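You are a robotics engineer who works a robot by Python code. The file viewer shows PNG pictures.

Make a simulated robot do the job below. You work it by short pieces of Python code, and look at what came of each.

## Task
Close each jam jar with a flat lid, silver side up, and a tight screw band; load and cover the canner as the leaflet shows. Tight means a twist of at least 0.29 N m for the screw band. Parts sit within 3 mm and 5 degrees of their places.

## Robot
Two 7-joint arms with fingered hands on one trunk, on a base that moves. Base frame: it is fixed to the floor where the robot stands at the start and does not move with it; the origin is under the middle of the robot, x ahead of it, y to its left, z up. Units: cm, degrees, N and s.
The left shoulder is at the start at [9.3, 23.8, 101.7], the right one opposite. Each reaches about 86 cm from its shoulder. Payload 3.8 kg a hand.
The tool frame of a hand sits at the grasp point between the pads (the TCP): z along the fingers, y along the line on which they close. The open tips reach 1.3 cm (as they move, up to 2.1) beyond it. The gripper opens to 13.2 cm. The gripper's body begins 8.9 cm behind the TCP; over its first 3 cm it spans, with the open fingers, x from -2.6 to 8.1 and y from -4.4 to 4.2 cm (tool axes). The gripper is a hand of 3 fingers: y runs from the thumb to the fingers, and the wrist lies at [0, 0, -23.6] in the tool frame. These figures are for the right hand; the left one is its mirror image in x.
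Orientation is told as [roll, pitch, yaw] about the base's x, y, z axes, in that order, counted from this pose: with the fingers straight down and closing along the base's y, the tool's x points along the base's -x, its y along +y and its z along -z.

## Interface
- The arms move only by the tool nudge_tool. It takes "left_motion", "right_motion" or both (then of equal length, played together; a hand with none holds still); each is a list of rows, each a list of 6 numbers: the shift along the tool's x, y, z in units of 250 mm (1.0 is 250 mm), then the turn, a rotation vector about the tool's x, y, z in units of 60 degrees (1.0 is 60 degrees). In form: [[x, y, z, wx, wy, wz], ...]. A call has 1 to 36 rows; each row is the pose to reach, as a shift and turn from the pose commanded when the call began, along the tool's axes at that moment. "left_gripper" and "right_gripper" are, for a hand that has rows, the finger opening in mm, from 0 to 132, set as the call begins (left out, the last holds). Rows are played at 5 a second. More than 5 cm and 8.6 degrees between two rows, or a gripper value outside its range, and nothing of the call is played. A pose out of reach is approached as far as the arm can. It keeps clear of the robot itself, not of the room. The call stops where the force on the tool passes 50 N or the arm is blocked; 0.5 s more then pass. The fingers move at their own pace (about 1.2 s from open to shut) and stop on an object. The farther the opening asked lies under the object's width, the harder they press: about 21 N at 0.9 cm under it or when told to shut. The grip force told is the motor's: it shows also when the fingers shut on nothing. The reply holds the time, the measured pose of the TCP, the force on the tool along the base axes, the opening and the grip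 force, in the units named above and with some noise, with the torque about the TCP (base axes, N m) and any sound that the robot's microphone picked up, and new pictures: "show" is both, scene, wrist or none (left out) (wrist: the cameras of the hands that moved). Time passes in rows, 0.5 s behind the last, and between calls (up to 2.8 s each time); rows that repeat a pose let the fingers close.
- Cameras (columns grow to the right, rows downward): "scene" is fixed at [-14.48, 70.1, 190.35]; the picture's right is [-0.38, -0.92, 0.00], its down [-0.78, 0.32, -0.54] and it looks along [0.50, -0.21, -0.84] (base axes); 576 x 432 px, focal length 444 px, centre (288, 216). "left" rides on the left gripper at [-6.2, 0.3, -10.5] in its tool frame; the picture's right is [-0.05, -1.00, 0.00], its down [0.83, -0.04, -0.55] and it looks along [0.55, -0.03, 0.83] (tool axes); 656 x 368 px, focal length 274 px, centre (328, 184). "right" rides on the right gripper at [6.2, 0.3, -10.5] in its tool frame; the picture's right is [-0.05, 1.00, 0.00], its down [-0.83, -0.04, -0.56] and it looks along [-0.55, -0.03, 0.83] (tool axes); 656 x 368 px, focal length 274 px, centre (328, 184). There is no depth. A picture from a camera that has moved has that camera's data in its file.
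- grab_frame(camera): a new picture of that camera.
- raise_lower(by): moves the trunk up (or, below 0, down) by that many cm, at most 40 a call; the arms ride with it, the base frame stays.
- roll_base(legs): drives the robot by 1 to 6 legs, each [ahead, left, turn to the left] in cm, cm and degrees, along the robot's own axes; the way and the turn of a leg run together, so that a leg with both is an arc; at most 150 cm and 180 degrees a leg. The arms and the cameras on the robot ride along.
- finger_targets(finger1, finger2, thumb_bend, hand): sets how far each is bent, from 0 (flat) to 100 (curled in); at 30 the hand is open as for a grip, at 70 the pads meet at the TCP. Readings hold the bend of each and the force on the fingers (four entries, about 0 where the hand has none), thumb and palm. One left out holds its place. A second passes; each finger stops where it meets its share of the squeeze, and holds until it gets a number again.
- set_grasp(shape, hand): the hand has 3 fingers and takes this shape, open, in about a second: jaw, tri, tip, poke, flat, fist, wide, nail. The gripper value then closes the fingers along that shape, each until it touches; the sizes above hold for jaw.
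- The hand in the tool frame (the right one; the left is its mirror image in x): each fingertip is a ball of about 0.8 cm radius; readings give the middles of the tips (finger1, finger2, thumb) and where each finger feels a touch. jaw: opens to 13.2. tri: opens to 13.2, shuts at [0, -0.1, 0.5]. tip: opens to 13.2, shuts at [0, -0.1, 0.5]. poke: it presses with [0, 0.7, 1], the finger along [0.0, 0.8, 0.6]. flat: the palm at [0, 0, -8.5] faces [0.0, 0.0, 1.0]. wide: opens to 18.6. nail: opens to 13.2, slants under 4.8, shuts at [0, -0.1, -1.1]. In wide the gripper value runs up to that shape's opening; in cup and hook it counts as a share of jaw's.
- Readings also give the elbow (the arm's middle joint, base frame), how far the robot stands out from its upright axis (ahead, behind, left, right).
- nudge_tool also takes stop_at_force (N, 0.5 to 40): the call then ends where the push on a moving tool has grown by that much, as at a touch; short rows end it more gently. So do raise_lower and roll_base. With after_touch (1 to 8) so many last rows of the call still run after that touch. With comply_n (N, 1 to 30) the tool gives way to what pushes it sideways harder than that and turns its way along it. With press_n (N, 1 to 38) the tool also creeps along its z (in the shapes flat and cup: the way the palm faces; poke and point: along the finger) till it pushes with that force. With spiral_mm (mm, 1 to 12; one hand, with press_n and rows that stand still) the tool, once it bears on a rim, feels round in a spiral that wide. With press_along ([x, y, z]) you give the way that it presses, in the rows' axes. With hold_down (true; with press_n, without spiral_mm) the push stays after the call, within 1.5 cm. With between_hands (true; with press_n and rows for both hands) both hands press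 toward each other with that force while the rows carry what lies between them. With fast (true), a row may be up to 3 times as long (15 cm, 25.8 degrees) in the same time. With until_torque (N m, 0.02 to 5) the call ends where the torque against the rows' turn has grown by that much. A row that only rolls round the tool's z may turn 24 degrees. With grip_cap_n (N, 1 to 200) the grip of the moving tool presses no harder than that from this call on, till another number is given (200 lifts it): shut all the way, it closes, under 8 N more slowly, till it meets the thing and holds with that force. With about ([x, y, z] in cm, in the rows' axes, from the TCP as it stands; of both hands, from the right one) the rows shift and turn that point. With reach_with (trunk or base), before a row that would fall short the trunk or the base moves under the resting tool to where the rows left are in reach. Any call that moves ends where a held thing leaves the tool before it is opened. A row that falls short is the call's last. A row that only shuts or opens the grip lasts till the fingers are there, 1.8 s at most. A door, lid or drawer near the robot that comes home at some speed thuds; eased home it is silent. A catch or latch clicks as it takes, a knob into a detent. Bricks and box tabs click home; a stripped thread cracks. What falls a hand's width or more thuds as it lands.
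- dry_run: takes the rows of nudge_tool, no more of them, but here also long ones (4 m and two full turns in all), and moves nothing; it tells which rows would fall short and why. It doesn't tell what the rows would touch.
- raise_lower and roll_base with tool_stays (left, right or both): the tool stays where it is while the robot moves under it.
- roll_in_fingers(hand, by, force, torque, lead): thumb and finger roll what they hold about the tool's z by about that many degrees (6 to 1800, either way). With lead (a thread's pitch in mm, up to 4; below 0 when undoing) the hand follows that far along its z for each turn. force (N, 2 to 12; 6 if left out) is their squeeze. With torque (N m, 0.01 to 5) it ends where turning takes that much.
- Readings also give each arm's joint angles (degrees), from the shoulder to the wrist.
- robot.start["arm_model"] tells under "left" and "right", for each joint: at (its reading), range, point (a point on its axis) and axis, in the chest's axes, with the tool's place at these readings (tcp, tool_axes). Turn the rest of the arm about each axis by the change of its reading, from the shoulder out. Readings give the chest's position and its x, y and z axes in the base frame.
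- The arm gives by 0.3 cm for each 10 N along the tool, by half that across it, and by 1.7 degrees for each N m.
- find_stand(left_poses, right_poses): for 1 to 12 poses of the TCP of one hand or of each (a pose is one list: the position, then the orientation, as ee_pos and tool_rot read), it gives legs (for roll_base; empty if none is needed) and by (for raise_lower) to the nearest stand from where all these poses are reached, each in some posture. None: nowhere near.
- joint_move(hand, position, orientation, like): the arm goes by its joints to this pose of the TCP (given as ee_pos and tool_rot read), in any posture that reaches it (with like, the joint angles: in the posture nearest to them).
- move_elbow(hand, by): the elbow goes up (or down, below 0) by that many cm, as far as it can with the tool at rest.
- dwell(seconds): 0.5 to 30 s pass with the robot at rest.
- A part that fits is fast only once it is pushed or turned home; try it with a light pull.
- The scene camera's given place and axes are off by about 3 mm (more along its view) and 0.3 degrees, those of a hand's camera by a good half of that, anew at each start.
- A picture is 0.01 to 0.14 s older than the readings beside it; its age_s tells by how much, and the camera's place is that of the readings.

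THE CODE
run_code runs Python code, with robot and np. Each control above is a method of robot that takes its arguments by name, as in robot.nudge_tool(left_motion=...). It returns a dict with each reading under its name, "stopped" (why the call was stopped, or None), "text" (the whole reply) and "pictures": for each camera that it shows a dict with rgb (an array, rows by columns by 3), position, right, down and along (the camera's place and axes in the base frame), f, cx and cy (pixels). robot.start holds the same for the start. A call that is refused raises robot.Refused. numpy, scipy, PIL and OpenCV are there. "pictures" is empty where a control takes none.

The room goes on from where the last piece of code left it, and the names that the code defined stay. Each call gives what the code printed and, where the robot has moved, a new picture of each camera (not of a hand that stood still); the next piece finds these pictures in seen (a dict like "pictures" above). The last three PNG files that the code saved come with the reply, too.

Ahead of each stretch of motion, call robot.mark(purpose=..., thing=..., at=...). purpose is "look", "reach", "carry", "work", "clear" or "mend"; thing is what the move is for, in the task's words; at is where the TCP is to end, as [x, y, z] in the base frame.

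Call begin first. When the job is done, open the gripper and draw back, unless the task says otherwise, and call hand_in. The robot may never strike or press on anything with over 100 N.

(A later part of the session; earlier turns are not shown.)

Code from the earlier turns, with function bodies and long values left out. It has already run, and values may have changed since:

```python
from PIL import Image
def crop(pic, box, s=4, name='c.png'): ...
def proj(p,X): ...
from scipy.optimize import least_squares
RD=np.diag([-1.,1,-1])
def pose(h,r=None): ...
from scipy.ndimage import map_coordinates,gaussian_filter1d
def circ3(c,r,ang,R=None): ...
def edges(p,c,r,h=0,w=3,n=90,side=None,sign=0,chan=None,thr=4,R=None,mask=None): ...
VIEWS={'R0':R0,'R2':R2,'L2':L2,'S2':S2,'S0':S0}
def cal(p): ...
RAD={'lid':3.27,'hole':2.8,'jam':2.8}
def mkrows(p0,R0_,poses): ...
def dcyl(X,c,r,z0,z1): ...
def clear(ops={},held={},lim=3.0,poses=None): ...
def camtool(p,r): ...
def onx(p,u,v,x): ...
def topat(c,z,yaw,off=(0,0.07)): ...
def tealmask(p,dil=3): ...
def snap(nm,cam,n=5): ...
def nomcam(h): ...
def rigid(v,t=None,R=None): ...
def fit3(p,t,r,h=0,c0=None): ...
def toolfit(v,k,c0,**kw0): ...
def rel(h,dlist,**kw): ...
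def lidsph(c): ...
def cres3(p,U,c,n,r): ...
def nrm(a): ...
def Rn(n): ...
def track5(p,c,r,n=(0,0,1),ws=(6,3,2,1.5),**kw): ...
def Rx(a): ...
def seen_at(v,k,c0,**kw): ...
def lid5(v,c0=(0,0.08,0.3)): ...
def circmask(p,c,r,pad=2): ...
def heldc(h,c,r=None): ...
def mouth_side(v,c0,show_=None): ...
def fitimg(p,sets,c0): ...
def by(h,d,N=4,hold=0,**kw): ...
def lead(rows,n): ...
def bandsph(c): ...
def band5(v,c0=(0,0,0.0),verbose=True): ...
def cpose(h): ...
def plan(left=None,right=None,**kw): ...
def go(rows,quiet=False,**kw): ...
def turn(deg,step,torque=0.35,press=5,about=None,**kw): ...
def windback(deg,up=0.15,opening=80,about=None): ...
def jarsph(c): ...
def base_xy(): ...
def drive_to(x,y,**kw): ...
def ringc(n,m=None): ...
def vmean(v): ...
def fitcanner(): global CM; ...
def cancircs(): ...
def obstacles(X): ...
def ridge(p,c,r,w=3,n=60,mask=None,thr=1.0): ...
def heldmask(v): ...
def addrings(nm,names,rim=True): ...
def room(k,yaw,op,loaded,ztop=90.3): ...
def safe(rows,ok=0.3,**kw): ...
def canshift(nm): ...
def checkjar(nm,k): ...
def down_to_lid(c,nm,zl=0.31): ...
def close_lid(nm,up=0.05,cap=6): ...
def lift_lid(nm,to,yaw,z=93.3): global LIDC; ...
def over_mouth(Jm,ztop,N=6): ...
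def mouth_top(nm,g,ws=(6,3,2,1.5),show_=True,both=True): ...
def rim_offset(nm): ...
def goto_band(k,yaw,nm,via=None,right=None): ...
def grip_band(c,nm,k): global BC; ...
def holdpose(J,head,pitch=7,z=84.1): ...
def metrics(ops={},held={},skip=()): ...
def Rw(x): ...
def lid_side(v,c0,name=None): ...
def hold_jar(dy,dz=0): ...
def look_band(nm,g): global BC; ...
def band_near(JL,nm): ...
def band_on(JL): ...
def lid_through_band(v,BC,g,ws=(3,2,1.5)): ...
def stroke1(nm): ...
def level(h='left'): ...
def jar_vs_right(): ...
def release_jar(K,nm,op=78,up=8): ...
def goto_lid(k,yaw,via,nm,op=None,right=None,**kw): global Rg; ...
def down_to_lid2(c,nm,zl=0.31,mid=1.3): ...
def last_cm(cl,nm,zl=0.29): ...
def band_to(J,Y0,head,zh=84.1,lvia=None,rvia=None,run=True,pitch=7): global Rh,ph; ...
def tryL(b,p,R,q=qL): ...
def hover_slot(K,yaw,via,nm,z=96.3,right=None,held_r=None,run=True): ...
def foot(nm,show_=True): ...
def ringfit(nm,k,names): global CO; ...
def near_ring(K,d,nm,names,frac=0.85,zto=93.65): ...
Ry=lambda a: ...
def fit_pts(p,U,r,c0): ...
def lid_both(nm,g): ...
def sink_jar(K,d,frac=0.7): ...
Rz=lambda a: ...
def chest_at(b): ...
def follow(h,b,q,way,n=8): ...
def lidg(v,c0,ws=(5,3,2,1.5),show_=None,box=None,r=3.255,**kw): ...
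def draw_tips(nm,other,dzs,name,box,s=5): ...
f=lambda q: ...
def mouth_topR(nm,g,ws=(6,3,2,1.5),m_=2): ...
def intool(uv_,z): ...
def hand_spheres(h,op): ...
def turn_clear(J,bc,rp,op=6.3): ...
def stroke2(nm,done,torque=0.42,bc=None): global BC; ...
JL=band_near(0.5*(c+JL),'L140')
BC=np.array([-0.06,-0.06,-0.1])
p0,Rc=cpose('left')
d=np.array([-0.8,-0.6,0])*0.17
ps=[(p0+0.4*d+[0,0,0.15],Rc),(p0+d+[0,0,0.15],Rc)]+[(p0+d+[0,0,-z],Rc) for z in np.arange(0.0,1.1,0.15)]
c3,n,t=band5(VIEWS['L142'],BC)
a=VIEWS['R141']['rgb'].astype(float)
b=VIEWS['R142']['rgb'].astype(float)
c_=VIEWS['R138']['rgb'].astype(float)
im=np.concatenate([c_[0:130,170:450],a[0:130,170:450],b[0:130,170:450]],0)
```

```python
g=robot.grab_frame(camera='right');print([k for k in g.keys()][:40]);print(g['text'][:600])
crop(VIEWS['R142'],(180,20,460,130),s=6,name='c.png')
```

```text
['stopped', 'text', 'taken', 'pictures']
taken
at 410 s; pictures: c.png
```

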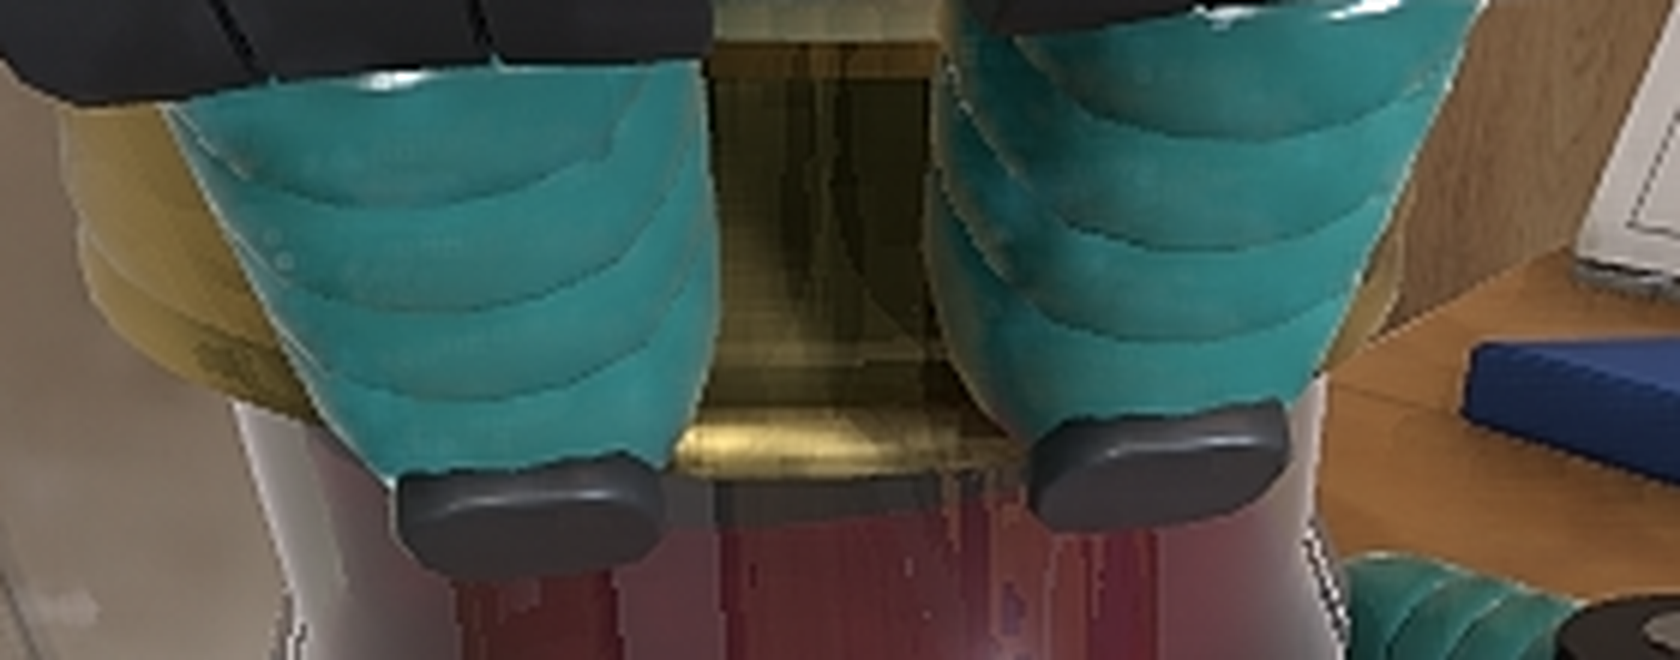

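```python
rdR=VIEWS['R142']['rd'];tR,RR=pose('right',rdR)
def fitbot(nm,U,tl,r=3.6):
    p=rigid(VIEWS[nm],tR,RR);Rl=pose('left',VIEWS[nm]['rd'])[1]
    def mk(a):
        n=Rl@np.array([np.sin(a[0]),np.sin(a[1]),-1.]);n/=np.linalg.norm(n)
        x=np.cross([0,1,0],n);x/=np.linalg.norm(x);return np.stack([x,np.cross(n,x),n],1)
    def f(q):
        C=proj(p,circ3(q[:3],r,np.arange(1440)*np.pi/720,mk(q[3:5])));k=np.linalg.norm(U[:,None]-C[None],axis=2).argmin(1)
        T=C[(k+1)%1440]-C[k-1];T/=np.linalg.norm(T,axis=1)[:,None];d=U-C[k]
        return np.r_[d[:,0]*T[:,1]-d[:,1]*T[:,0],np.degrees(q[3:5]-np.radians(tl))*[0.5,2]]
    s=least_squares(f,np.r_[24,88.4,89,np.radians(tl)],diff_step=None);print(nm,r,s.x[:3],np.degrees(s.x[3:]),np.std(s.fun).round(2));return s.x
U2=np.array([(92,298),(130,342),(180,376),(240,400),(310,420),(700,477),(800,479),(900,474),(980,466),(1335,372),(1375,335),(1396,300)])/6+[180,20]
U1=np.array([(122,245),(150,283),(190,305),(280,330),(520,347),(620,345),(720,333),(940,275),(985,240),(1008,205)])/4+[170,0]
for r_ in (3.55,3.6,3.65):
    fitbot('R141',U1,[1,0],r_);fitbot('R142',U2,[3.66,0],r_)
v=dict(VIEWS['R138']);v['rd']=rdR;lid_side(v,[23.95,88.4,89.15])
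print([k for k in VIEWS if k.startswith('R1')][-30:])
```

```text
R141 3.55 [23.91 88.24 89.2 ] [1.34 0.05] 0.29
R142 3.55 [23.68 88.27 88.93] [ 4.48 -0.03] 0.23
R141 3.6 [23.97 88.37 89.17] [1.34 0.05] 0.29
R142 3.6 [23.74 88.39 88.89] [ 4.48 -0.03] 0.23
R141 3.65 [24.03 88.5  89.13] [1.34 0.05] 0.29
R142 3.65 [23.8  88.52 88.85] [ 4.48 -0.03] 0.23
 lid (side view) [23.89 88.45 89.17] 0.18 in tool [ 4.8  -0.49 -0.15]
['R15', 'R16', 'R17', 'R18', 'R102', 'R108', 'R109', 'R110', 'R111', 'R112', 'R113', 'R114', 'R115', 'R116', 'R117', 'R119', 'R123', 'R132', 'R133', 'R136', 'R137', 'R138', 'R140', 'R141', 'R142']
at 410 s; pictures: none, as the robot has not moved
```

```python
p0,Rc=cpose('left')
r=go({'left_motion':mkrows(p0,Rc,[(p0+[0,0,0.25],Rc),(p0+[0,0,0.45],Rc)])})
snap('L143','left',8);c3,n,t=band5(VIEWS['L143'],BC)
snap('R143','right',8)
a=VIEWS['L142']['rgb'].astype(float);b=VIEWS['L143']['rgb'].astype(float)
im=np.concatenate([a[40:240,230:430],b[40:240,230:430]],1);Image.fromarray(im.astype(np.uint8)).resize((1600,800),Image.LANCZOS).save('c.png')
crop(VIEWS['R143'],(180,20,460,130),s=6,name='d.png')
```

```text
t=410.8 stopped=None
 left: p=[23.96, 88.42, 90.67] rot=[0.0, -0.1, 158.8] F=[0.3, -0.2, 0.0] T=[0.03, -0.01, -0.05] open=6.31 grip=20.5
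   q=[104.9, 43.0, -76.7, 115.0, -88.4, 85.8, 163.2] elbow=[23.67, 118.22, 116.42]
  extra {'left_touch': [[-0.96, 3.36, 0.49], [1.13, 3.39, 0.54], [0.06, -3.62, 0.38]], "left joints allow a turn about the tool's z of": [330.0, -10.0]}
 band in tool [-0.   -0.05  0.01] tilt deg [-0.19 -0.55] 80 0.34 | level fit [-0.01 -0.05 -0.02] 0.38
at 411 s; pictures: scene, left, c.png, d.png
```

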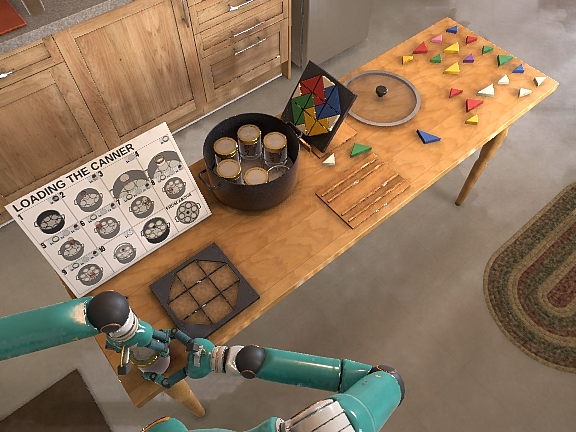

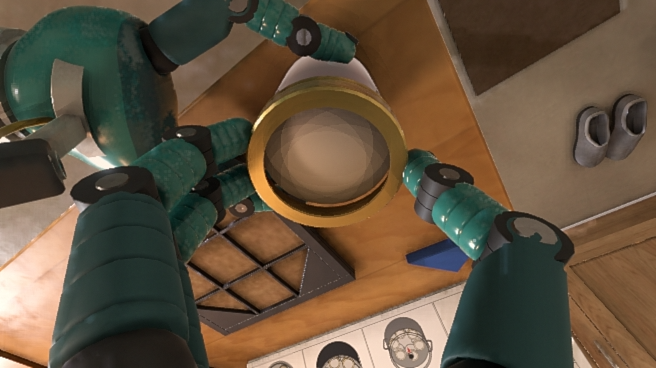

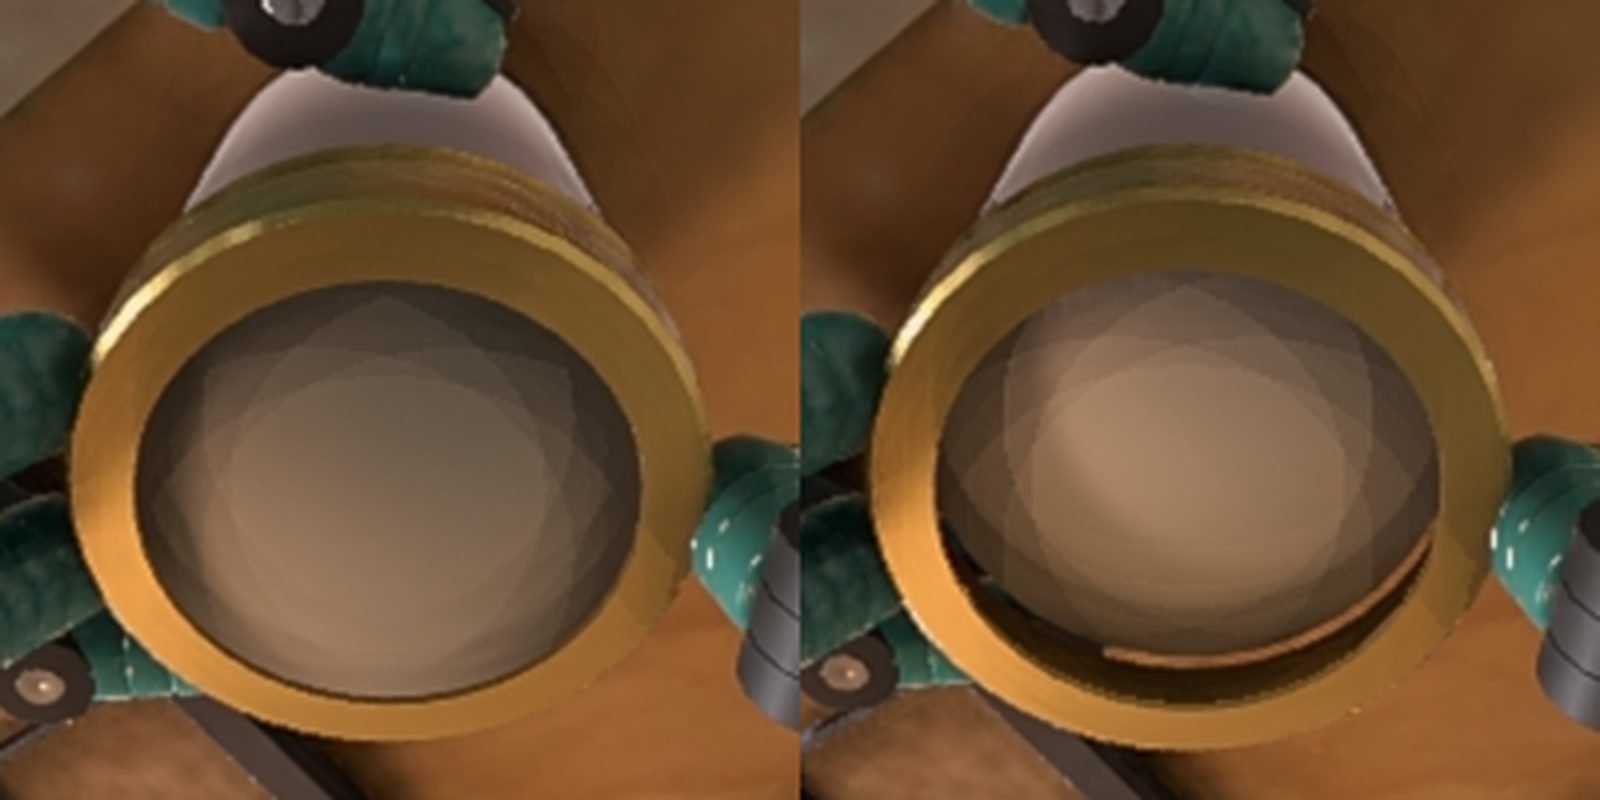

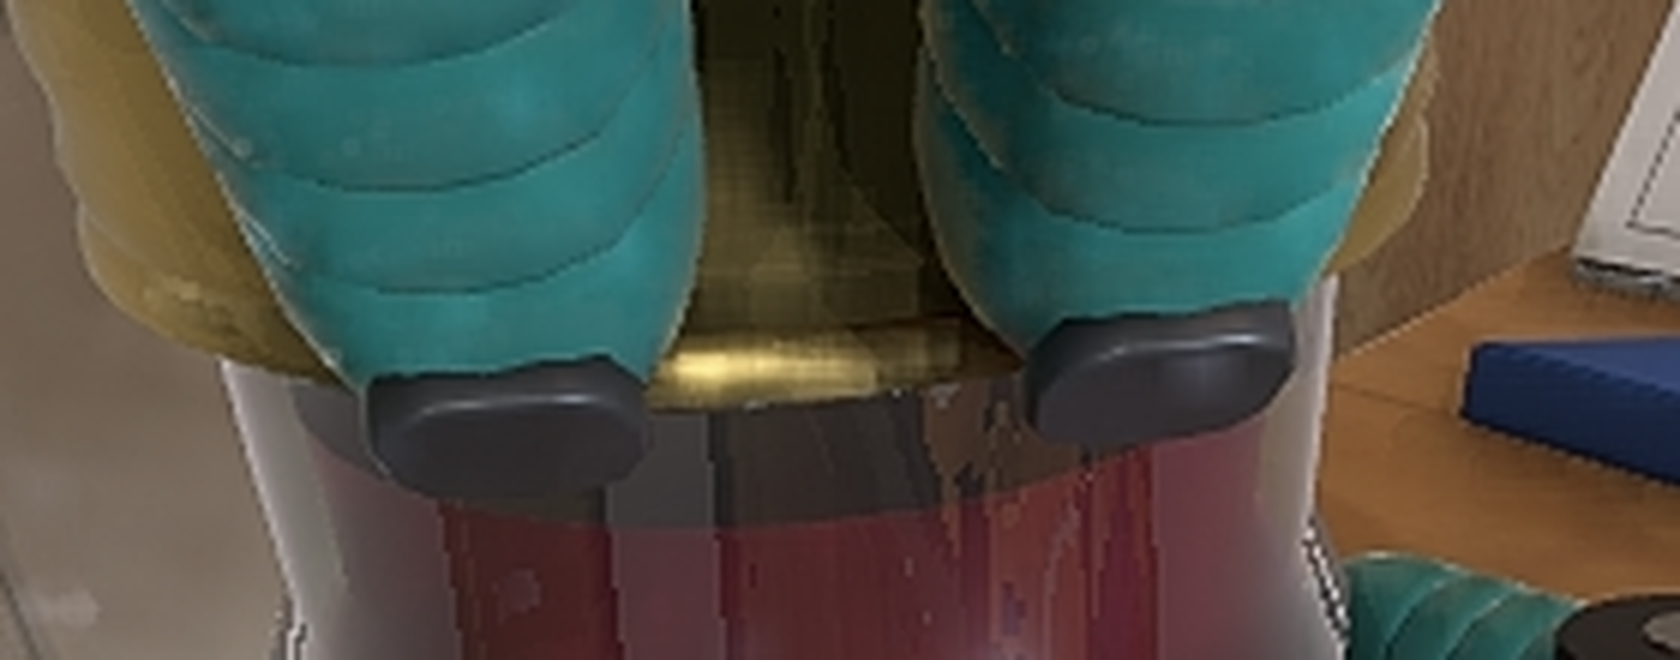

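```python
BC=np.array([-0.06,-0.06,-0.1])
for nm in ('L139','L140','L141','L143'):
    v=VIEWS[nm];p=rigid(v,np.zeros(3),RD)
    # band's own edges in the tool frame (RD-flipped)
    c0=RD@BC
    m=tealmask(p)
    Uo=edges(p,c0,3.56,0,3,n=120,side='far',mask=m,thr=4)[0]
    Uh=edges(p,c0,2.785,0,2,n=120,thr=4)[0]
    cc,e=fitimg(p,[(Uo,3.56,0),(Uh,2.785,0)],c0)
    print(nm,RD@cc,round(e,2),len(Uo),len(Uh))
p=rigid(VIEWS['L143']);c=lid_both('L143',np.array([23.85,88.45,89.1]))
U3=np.array([(85,262),(115,305),(160,332),(220,355),(320,384),(680,408),(780,407),(880,395),(980,378),(1345,268),(1395,230),(1422,185)])/6+[180,20]
fitbot('R143',U3,[0,0],3.6)
crop(VIEWS['L143'],(250,130,410,230),s=10,name='c.png')
```

```text
L139 [-0.05 -0.06 -0.06] 0.42 56 118
L140 [-0.02 -0.04  0.02] 0.3 48 118
L141 [ 0.01 -0.04  0.08] 0.44 49 118
L143 [ 0.   -0.04  0.07] 0.43 50 119
 lid both [23.84 88.53 89.18] 0.09042309913447585 56 0 lid-band [-0.09  0.04 -1.59]
R143 3.6 [23.78 88.4  89.2 ] [0.74 0.16] 0.32
at 411 s; pictures: a.png, c.png
```

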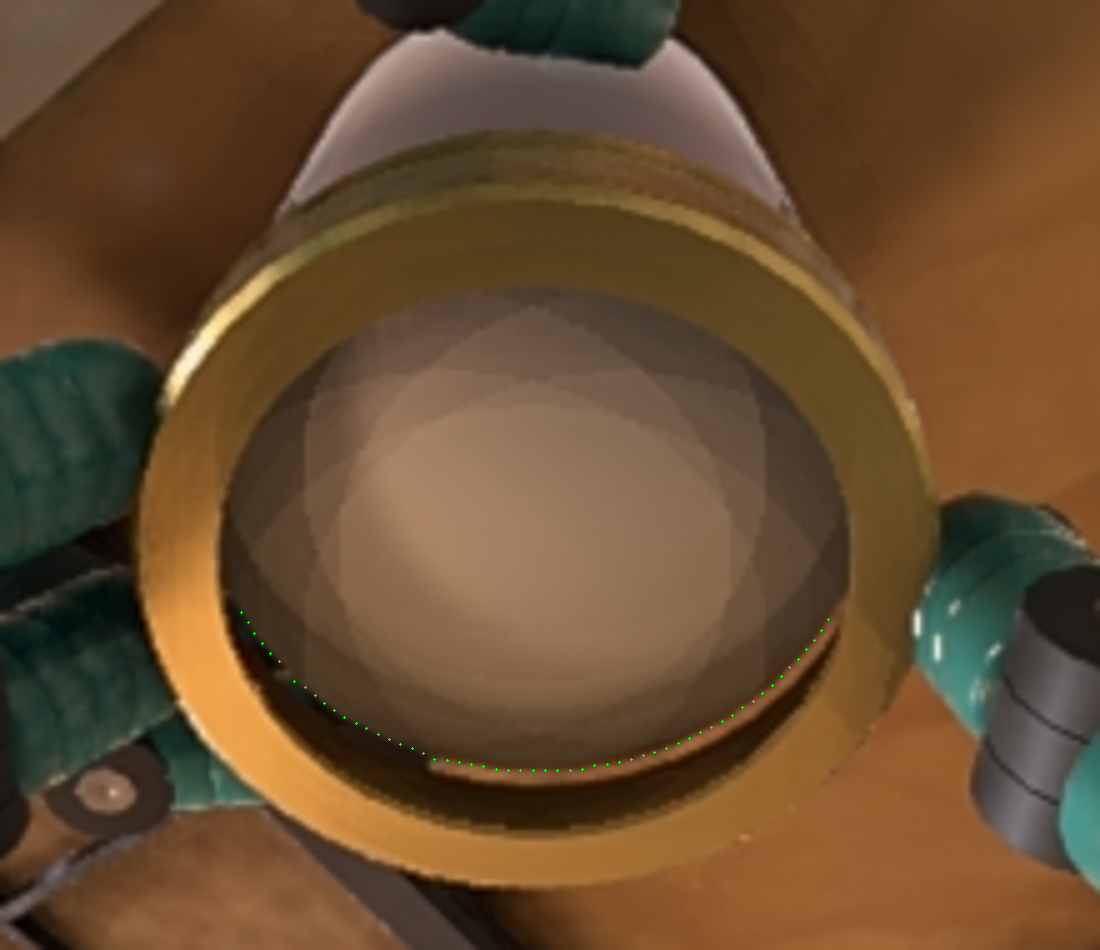

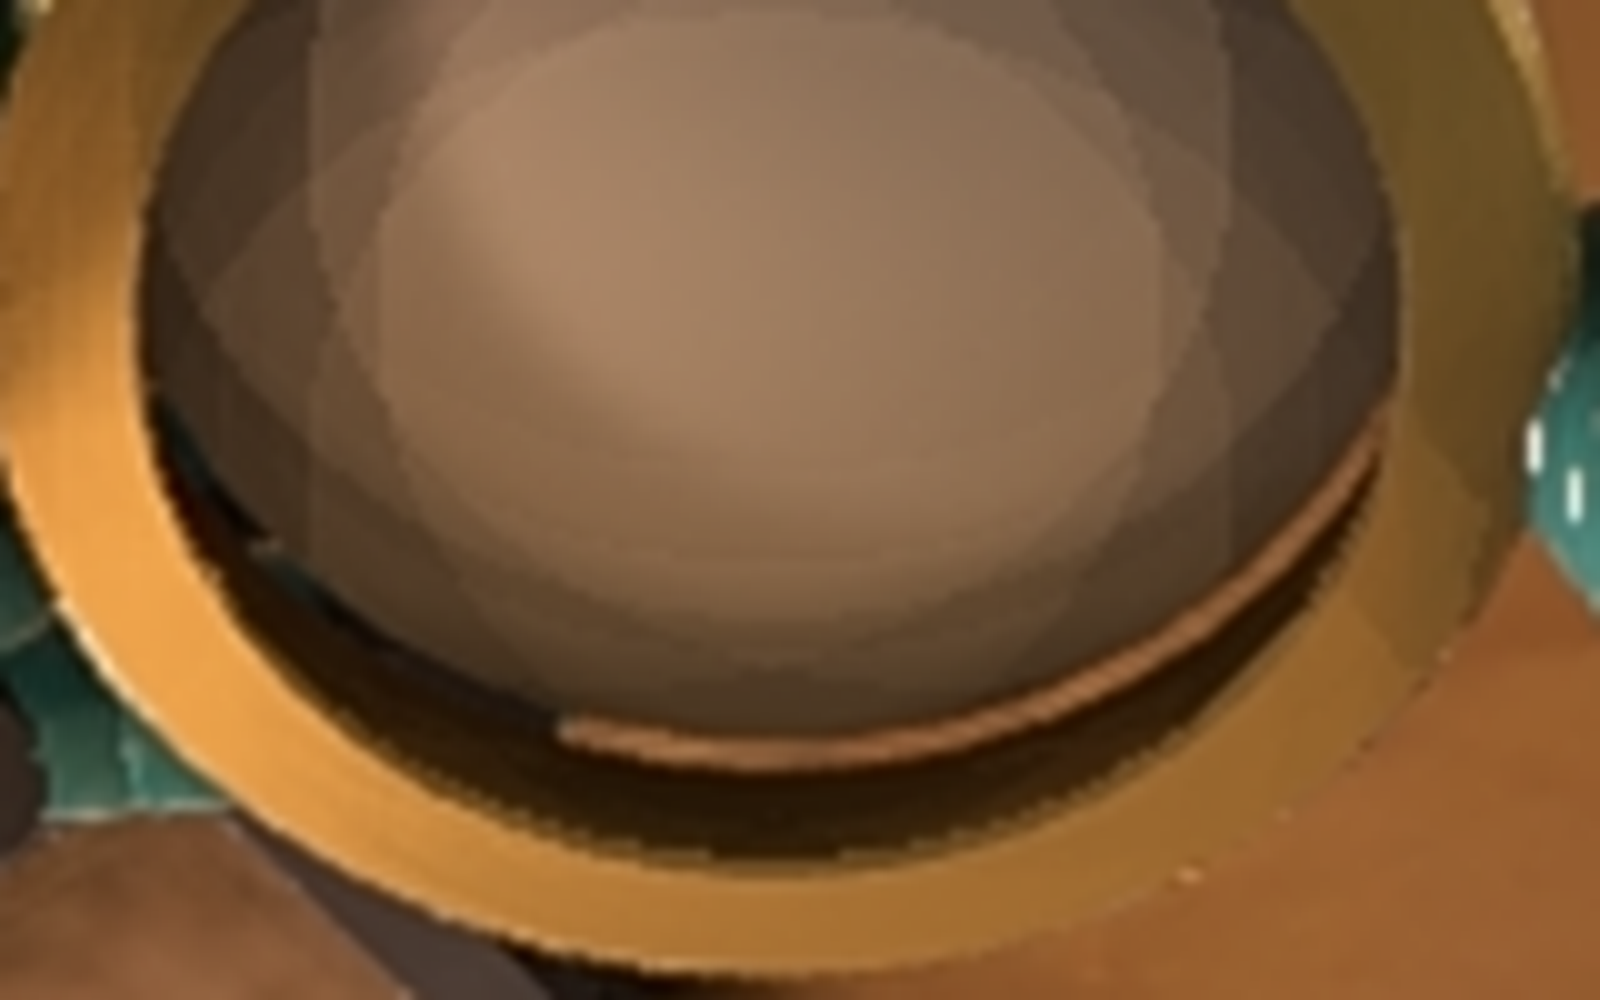

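```python
p0,Rc=cpose('left');ex=Rc[:,0]*[1,1,0]
r=go({'left_motion':mkrows(p0,Rc,[(p0+[0,0,0.15],Rc),(p0-0.13*ex+[0,0,0.15],Rc)])})
snap('L144','left',8);snap('R144','right',8)
c=lid_both('L144',np.array([23.85,88.5,89.1]))
crop(VIEWS['R144'],(180,20,460,130),s=6,name='d.png')
```

```text
t=411.7 stopped=None
 left: p=[23.92, 88.67, 90.77] rot=[0.0, -0.1, 158.8] F=[-0.4, -1.4, 0.7] T=[-0.03, -0.02, 0.01] open=6.31 grip=21.3
   q=[105.1, 43.2, -76.6, 115.2, -88.2, 85.9, 163.3] elbow=[23.63, 118.35, 116.33]
  extra {'left_touch': [[-1.03, 3.41, 0.52], [1.1, 3.4, 0.48], [0.03, -3.6, 0.41]], "left joints allow a turn about the tool's z of": [330.0, -10.0]}
 lid both [23.77 88.77 89.15] 0.08079692567645758 58 0 lid-band [-0.11  0.02 -1.72]
at 412 s; pictures: scene, a.png, d.png
```

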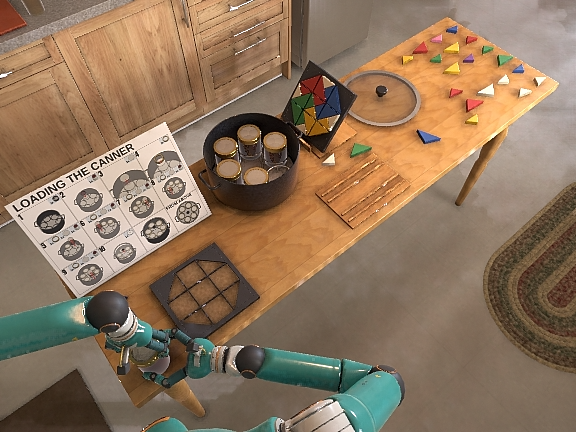

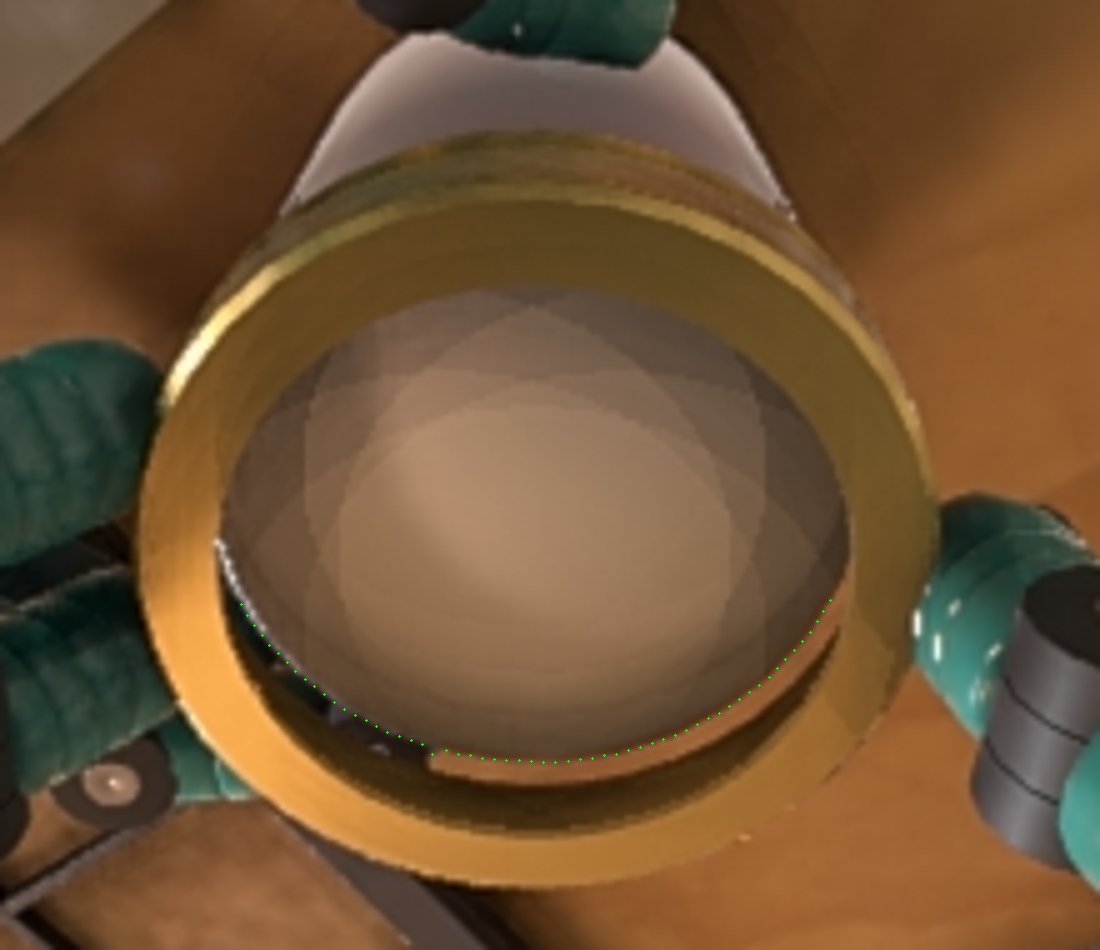

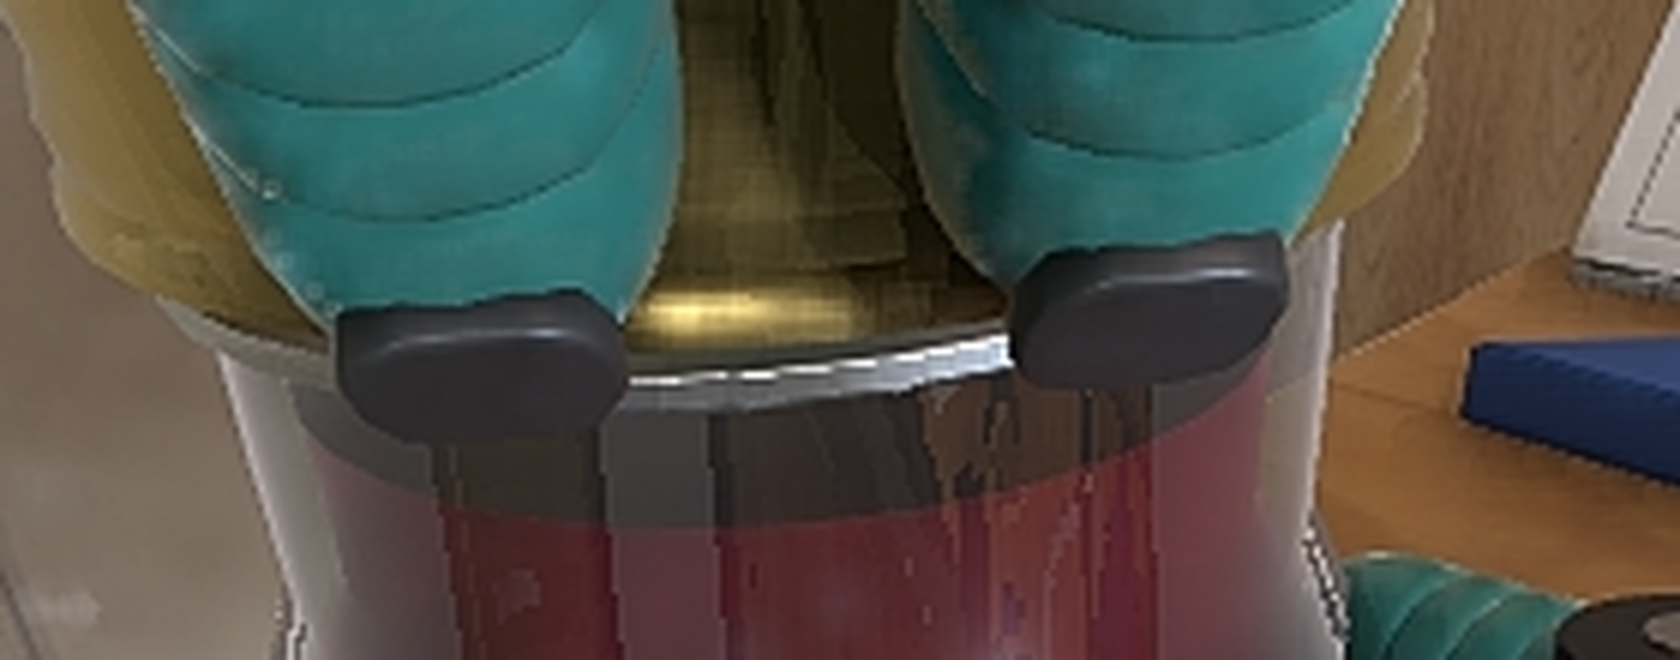

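```python
Ub=np.array([(62,222),(90,260),(150,296),(230,333),(310,360),(640,378),(740,372),(840,358),(940,341),(1000,327),(1330,222),(1385,185),(1420,140)])/6+[180,20]
fitbot('R144',Ub,[0,0],3.6)
def lidlow(nm,c0,z=88.97,r=3.255):
    p=rigid(VIEWS[nm],tR,RR);m=tealmask(p)
    c=np.r_[c0[:2],z]
    for w in(3,2,1.5):
        U=edges(p,c,r,0,w,n=240,side='near',mask=m,thr=5)[0]
        def f(q):
            C=proj(p,circ3(np.r_[q,z],r,np.arange(1440)*np.pi/720));k=np.linalg.norm(U[:,None]-C[None],axis=2).argmin(1)
            T=C[(k+1)%1440]-C[k-1];T/=np.linalg.norm(T,axis=1)[:,None];d=U-C[k];return d[:,0]*T[:,1]-d[:,1]*T[:,0]
        s=least_squares(f,c[:2],loss='cauchy',f_scale=.5);c=np.r_[s.x,z]
    print(nm,c,np.median(abs(s.fun)).round(2),len(U));return p,U,c
a=VIEWS['R138']['rgb'].astype(float);b=VIEWS['R144']['rgb'].astype(float)
im=np.concatenate([a[30:110,190:430],b[30:110,190:430]],0);Image.fromarray(im.astype(np.uint8)).resize((240*7,160*7),Image.LANCZOS).save('c.png')
```

```text
R144 3.6 [23.76 88.45 89.38] [-0.1  0.7] 0.99
at 412 s; pictures: c.png
```

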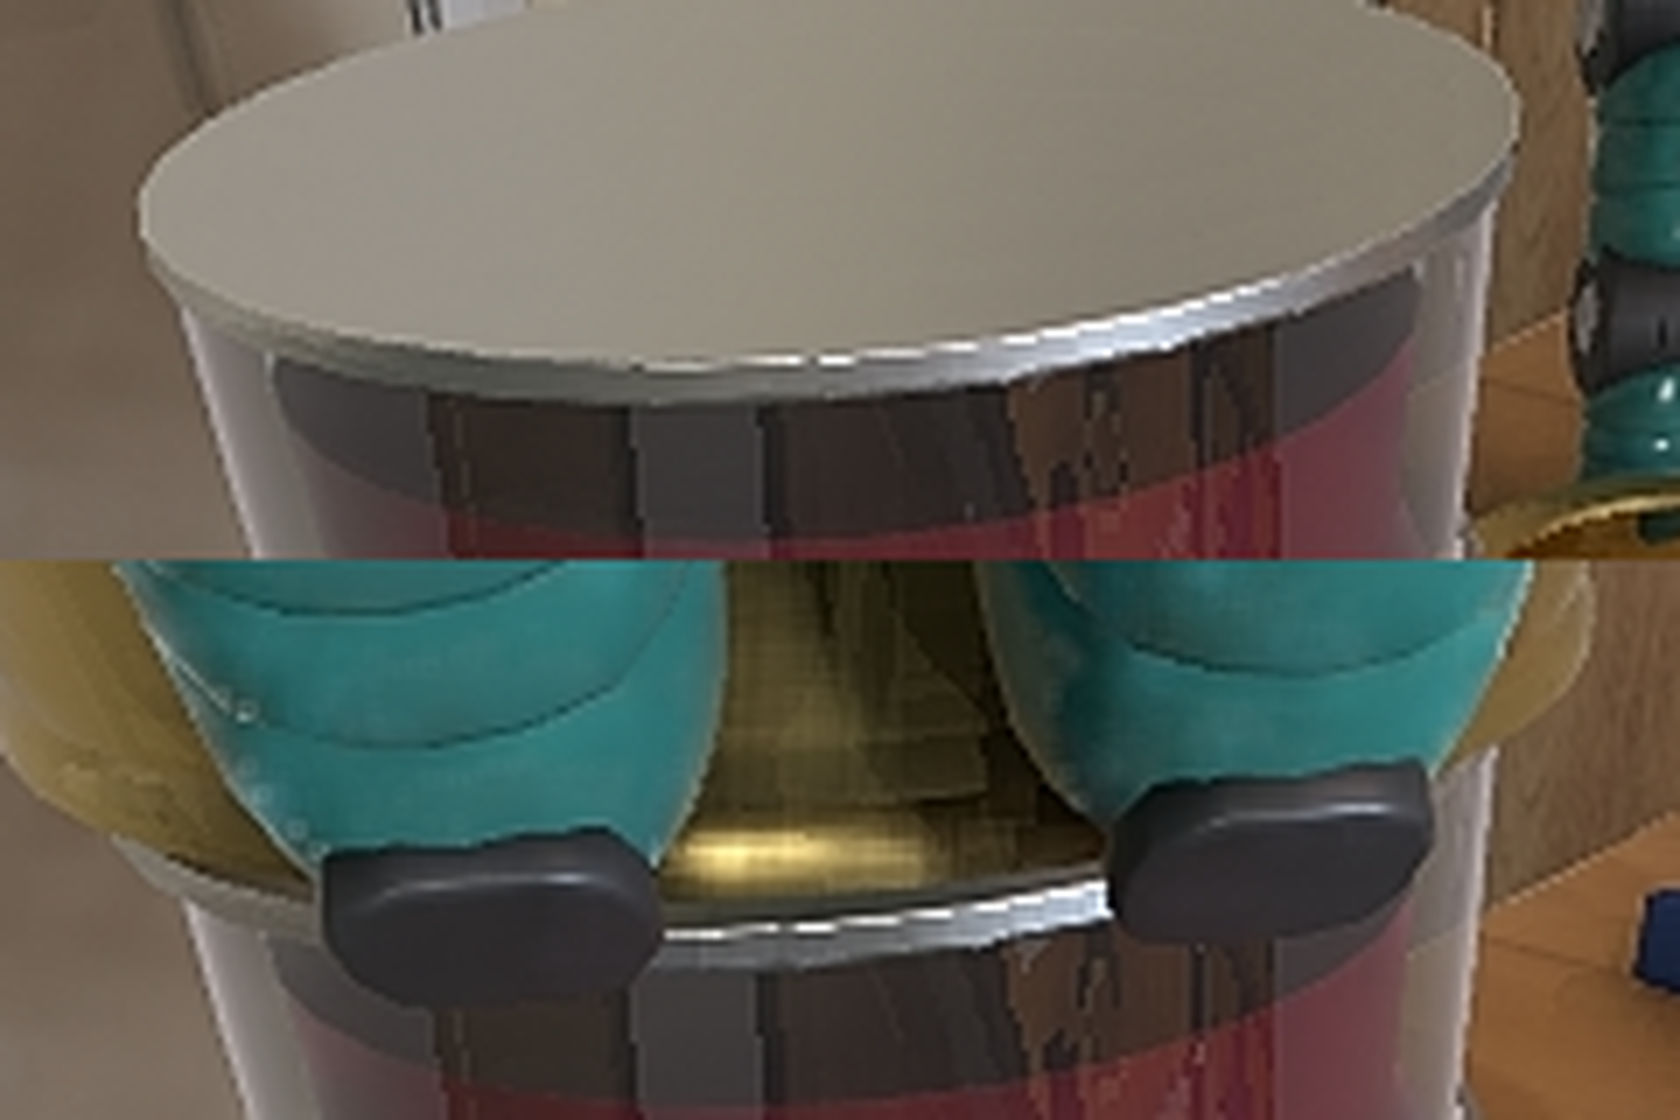

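```python
p0,Rc=cpose('left');ex=Rc[:,0]*[1,1,0]
ps=[(p0-0.09*ex,Rc)]+[(p0-0.09*ex+[0,0,-z],Rc) for z in (0.12,0.24,0.34,0.42)]
r=go({'left_motion':mkrows(p0,Rc,ps)},stop_at_force=5)
snap('L145','left',8);snap('R145','right',8);c3,n,t=band5(VIEWS['L145'],BC)
crop(VIEWS['L145'],(230,40,430,240),s=4,name='c.png')
crop(VIEWS['R145'],(180,20,460,130),s=6,name='d.png')
```

```text
t=412.9 stopped=None
 left: p=[23.8, 88.34, 90.52] rot=[-0.2, 0.0, 158.7] F=[-0.8, 0.7, 4.1] T=[0.14, -0.05, -0.02] open=6.33 grip=20.9
   q=[104.8, 42.9, -76.8, 115.3, -88.7, 85.7, 163.7] elbow=[23.5, 118.28, 116.31]
  extra {'left_touch': [[-0.96, 3.44, 0.51], [1.07, 3.41, 0.49], [0.13, -3.59, 0.41]], "left joints allow a turn about the tool's z of": [330.0, -10.0]}
 band in tool [-0.02 -0.04 -0.03] tilt deg [-1.62  0.42] 83 0.28 | level fit [-0.06 -0.04 -0.12] 0.48
at 413 s; pictures: scene, left, c.png, d.png
```

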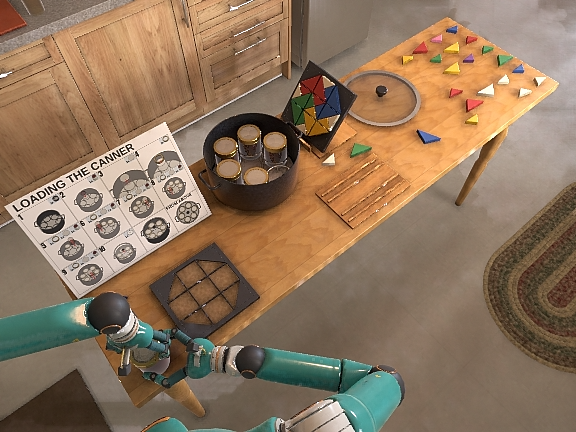

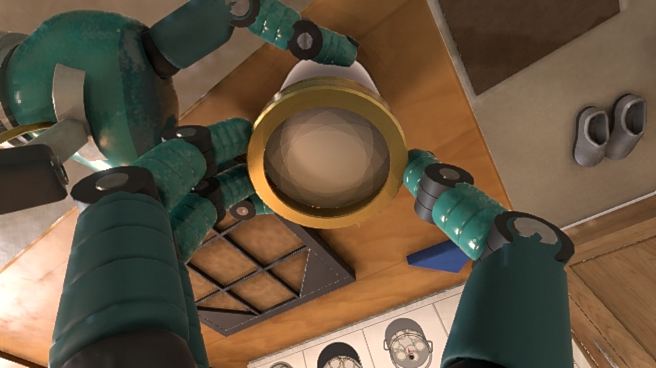

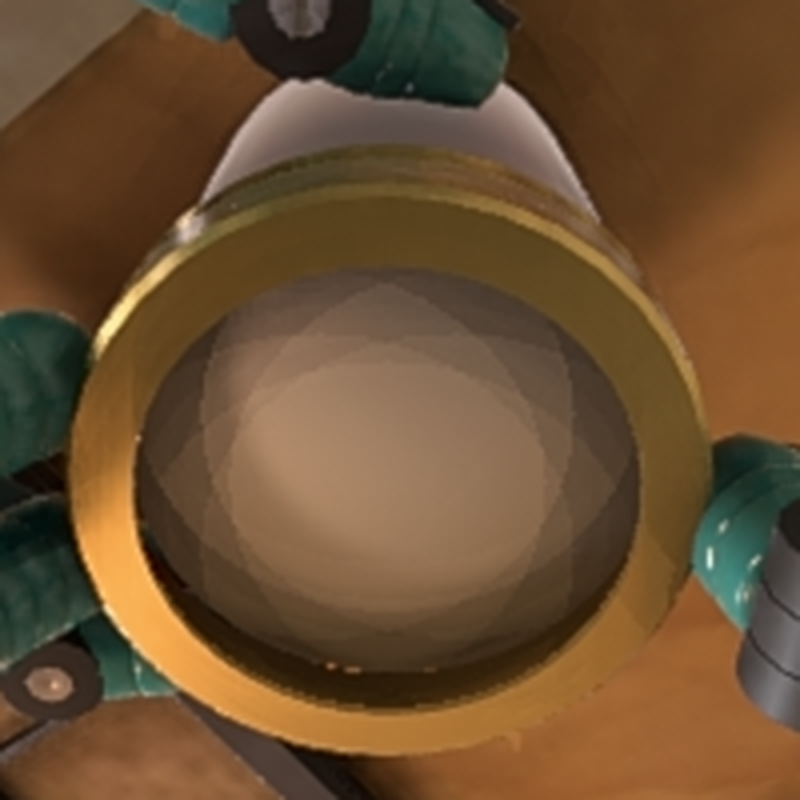

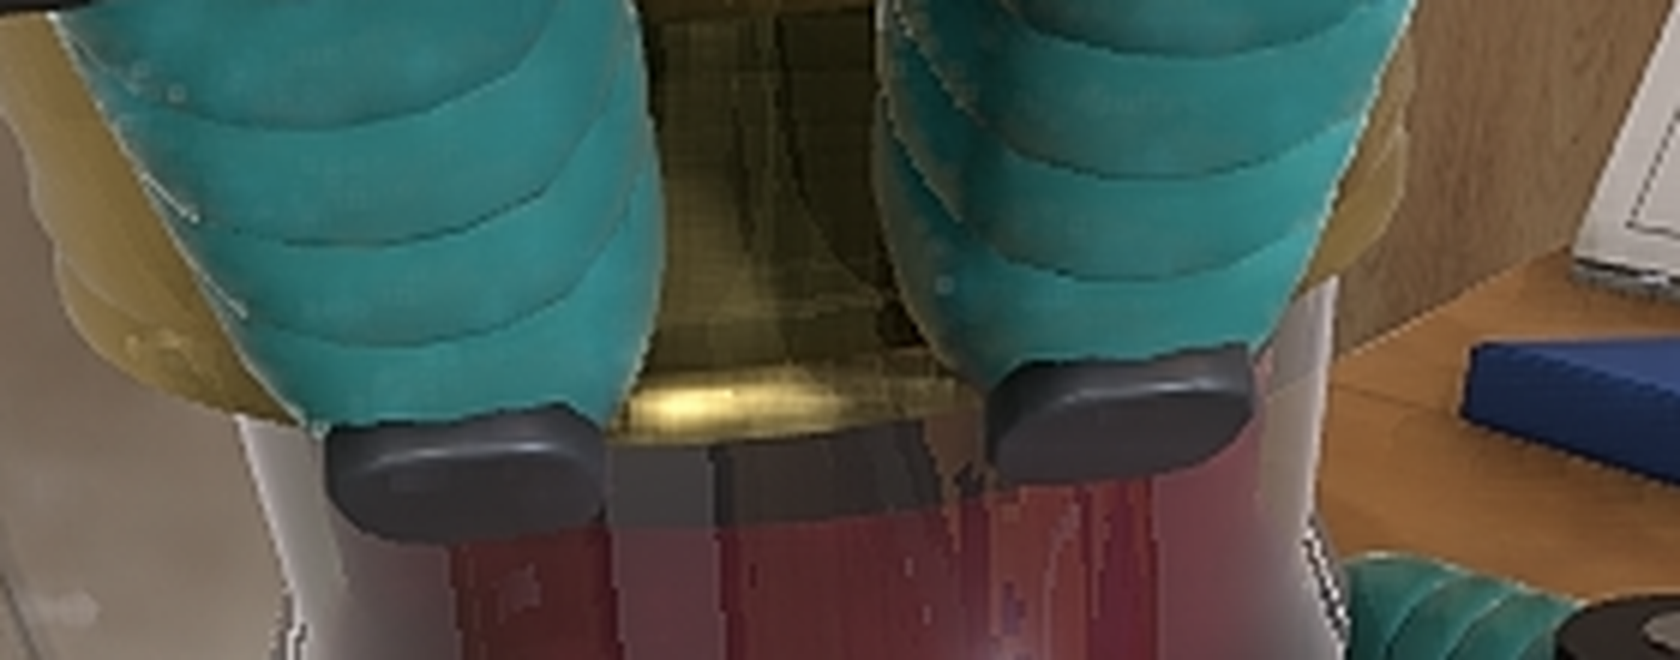

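```python
U5=np.array([(60,300),(95,350),(150,388),(230,413),(295,424),(620,447),(720,446),(820,437),(900,424),(975,408),(1305,290),(1360,250),(1398,200)])/6+[180,20]
fitbot('R145',U5,[-1.6,0.4],3.6)
# band-in-jar offsets from the neck's outline seen by the left camera
for nm in('L140','L141','L142','L143','L144','L145'):
    g=VIEWS[nm]['rgb'].astype(float);row=[]
    for y in(76,80,84):
        s=gaussian_filter1d(g[y,:,2]-0.4*g[y,:,0],1,order=1);l=270+np.argmax(s[270:310]);r_=350+np.argmin(s[350:395])
        f=lambda k:k+0.5*(s[k-1]-s[k+1])/(s[k-1]-2*s[k]+s[k+1])
        row.append((round((f(l)+f(r_))/2,1),round(f(r_)-f(l),1)))
    print(nm,row,VIEWS[nm]['rd']['left_ee_pos'])
n=cal(nomcam('left'));print(proj(dict(VIEWS['L145'],**n),np.array([[-0.06,-0.06,3],[-0.06,-0.06,4],[-0.06,0.04,4],[-3.3,-0.06,3.5]])))
```

```text
R145 3.6 [23.61 88.38 89.14] [-0.43  0.62] 0.43
L140 [(np.float64(324.4), np.float64(89.3)), (np.float64(324.3), np.float64(94.4)), (np.float64(324.2), np.float64(98.9))] [24.17, 88.43, 90.63]
L141 [(np.float64(326.6), np.float64(89.7)), (np.float64(326.4), np.float64(94.6)), (np.float64(326.3), np.float64(99.1))] [24.14, 88.56, 90.52]
L142 [(np.float64(327.2), np.float64(85.7)), (np.float64(327.3), np.float64(90.4)), (np.float64(327.3), np.float64(95.0))] [23.93, 88.49, 90.21]
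L143 [(np.float64(327.1), np.float64(85.9)), (np.float64(327.1), np.float64(90.7)), (np.float64(327.1), np.float64(95.2))] [23.96, 88.42, 90.67]
L144 [(np.float64(327.0), np.float64(84.9)), (np.float64(327.0), np.float64(89.7)), (np.float64(327.0), np.float64(94.1))] [23.92, 88.67, 90.77]
L145 [(np.float64(328.1), np.float64(82.6)), (np.float64(328.2), np.float64(87.2)), (np.float64(328.1), np.float64(91.9))] [23.8, 88.34, 90.52]
[[327.34 139.72]
 [327.39 132.28]
 [325.62 132.2 ]
 [330.52  73.58]]
at 413 s; pictures: none, as the robot has not moved
```

```python
p0,Rc=cpose('left');ex=Rc[:,0]*[1,1,0];ey=Rc[:,1]*[1,1,0]
P=lambda a,b,z:(p0+a*ex+b*ey+[0,0,z],Rc)
r=go({'left_motion':mkrows(p0,Rc,[P(0,0,0.14),P(0.06,-0.09,0.16)])})
snap('L146','left',8);snap('R146','right',8)
crop(VIEWS['L146'],(250,130,410,230),s=8,name='c.png')
crop(VIEWS['R146'],(180,20,460,130),s=6,name='d.png')
c=lid_both('L146',heldc('left',BC)*[1,1,0]+[0,0,89.1])
```

```text
t=413.5 stopped=None
 left: p=[23.87, 88.56, 90.44] rot=[-0.2, 0.0, 158.6] F=[-0.2, -0.3, 2.0] T=[0.05, -0.08, 0.01] open=6.31 grip=20.6
   q=[104.9, 42.9, -76.8, 115.2, -88.6, 85.8, 163.5] elbow=[23.5, 118.28, 116.31]
  extra {'left_touch': [[-1.04, 3.38, 0.49], [1.09, 3.4, 0.42], [0.16, -3.56, 0.41]], "left joints allow a turn about the tool's z of": [330.0, -10.0]}
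 lid both [24.29 88.38 88.4 ] 0.12732004666822067 18 0 lid-band [ 0.45 -0.25 -2.14]
at 414 s; pictures: scene, c.png, d.png, a.png
```

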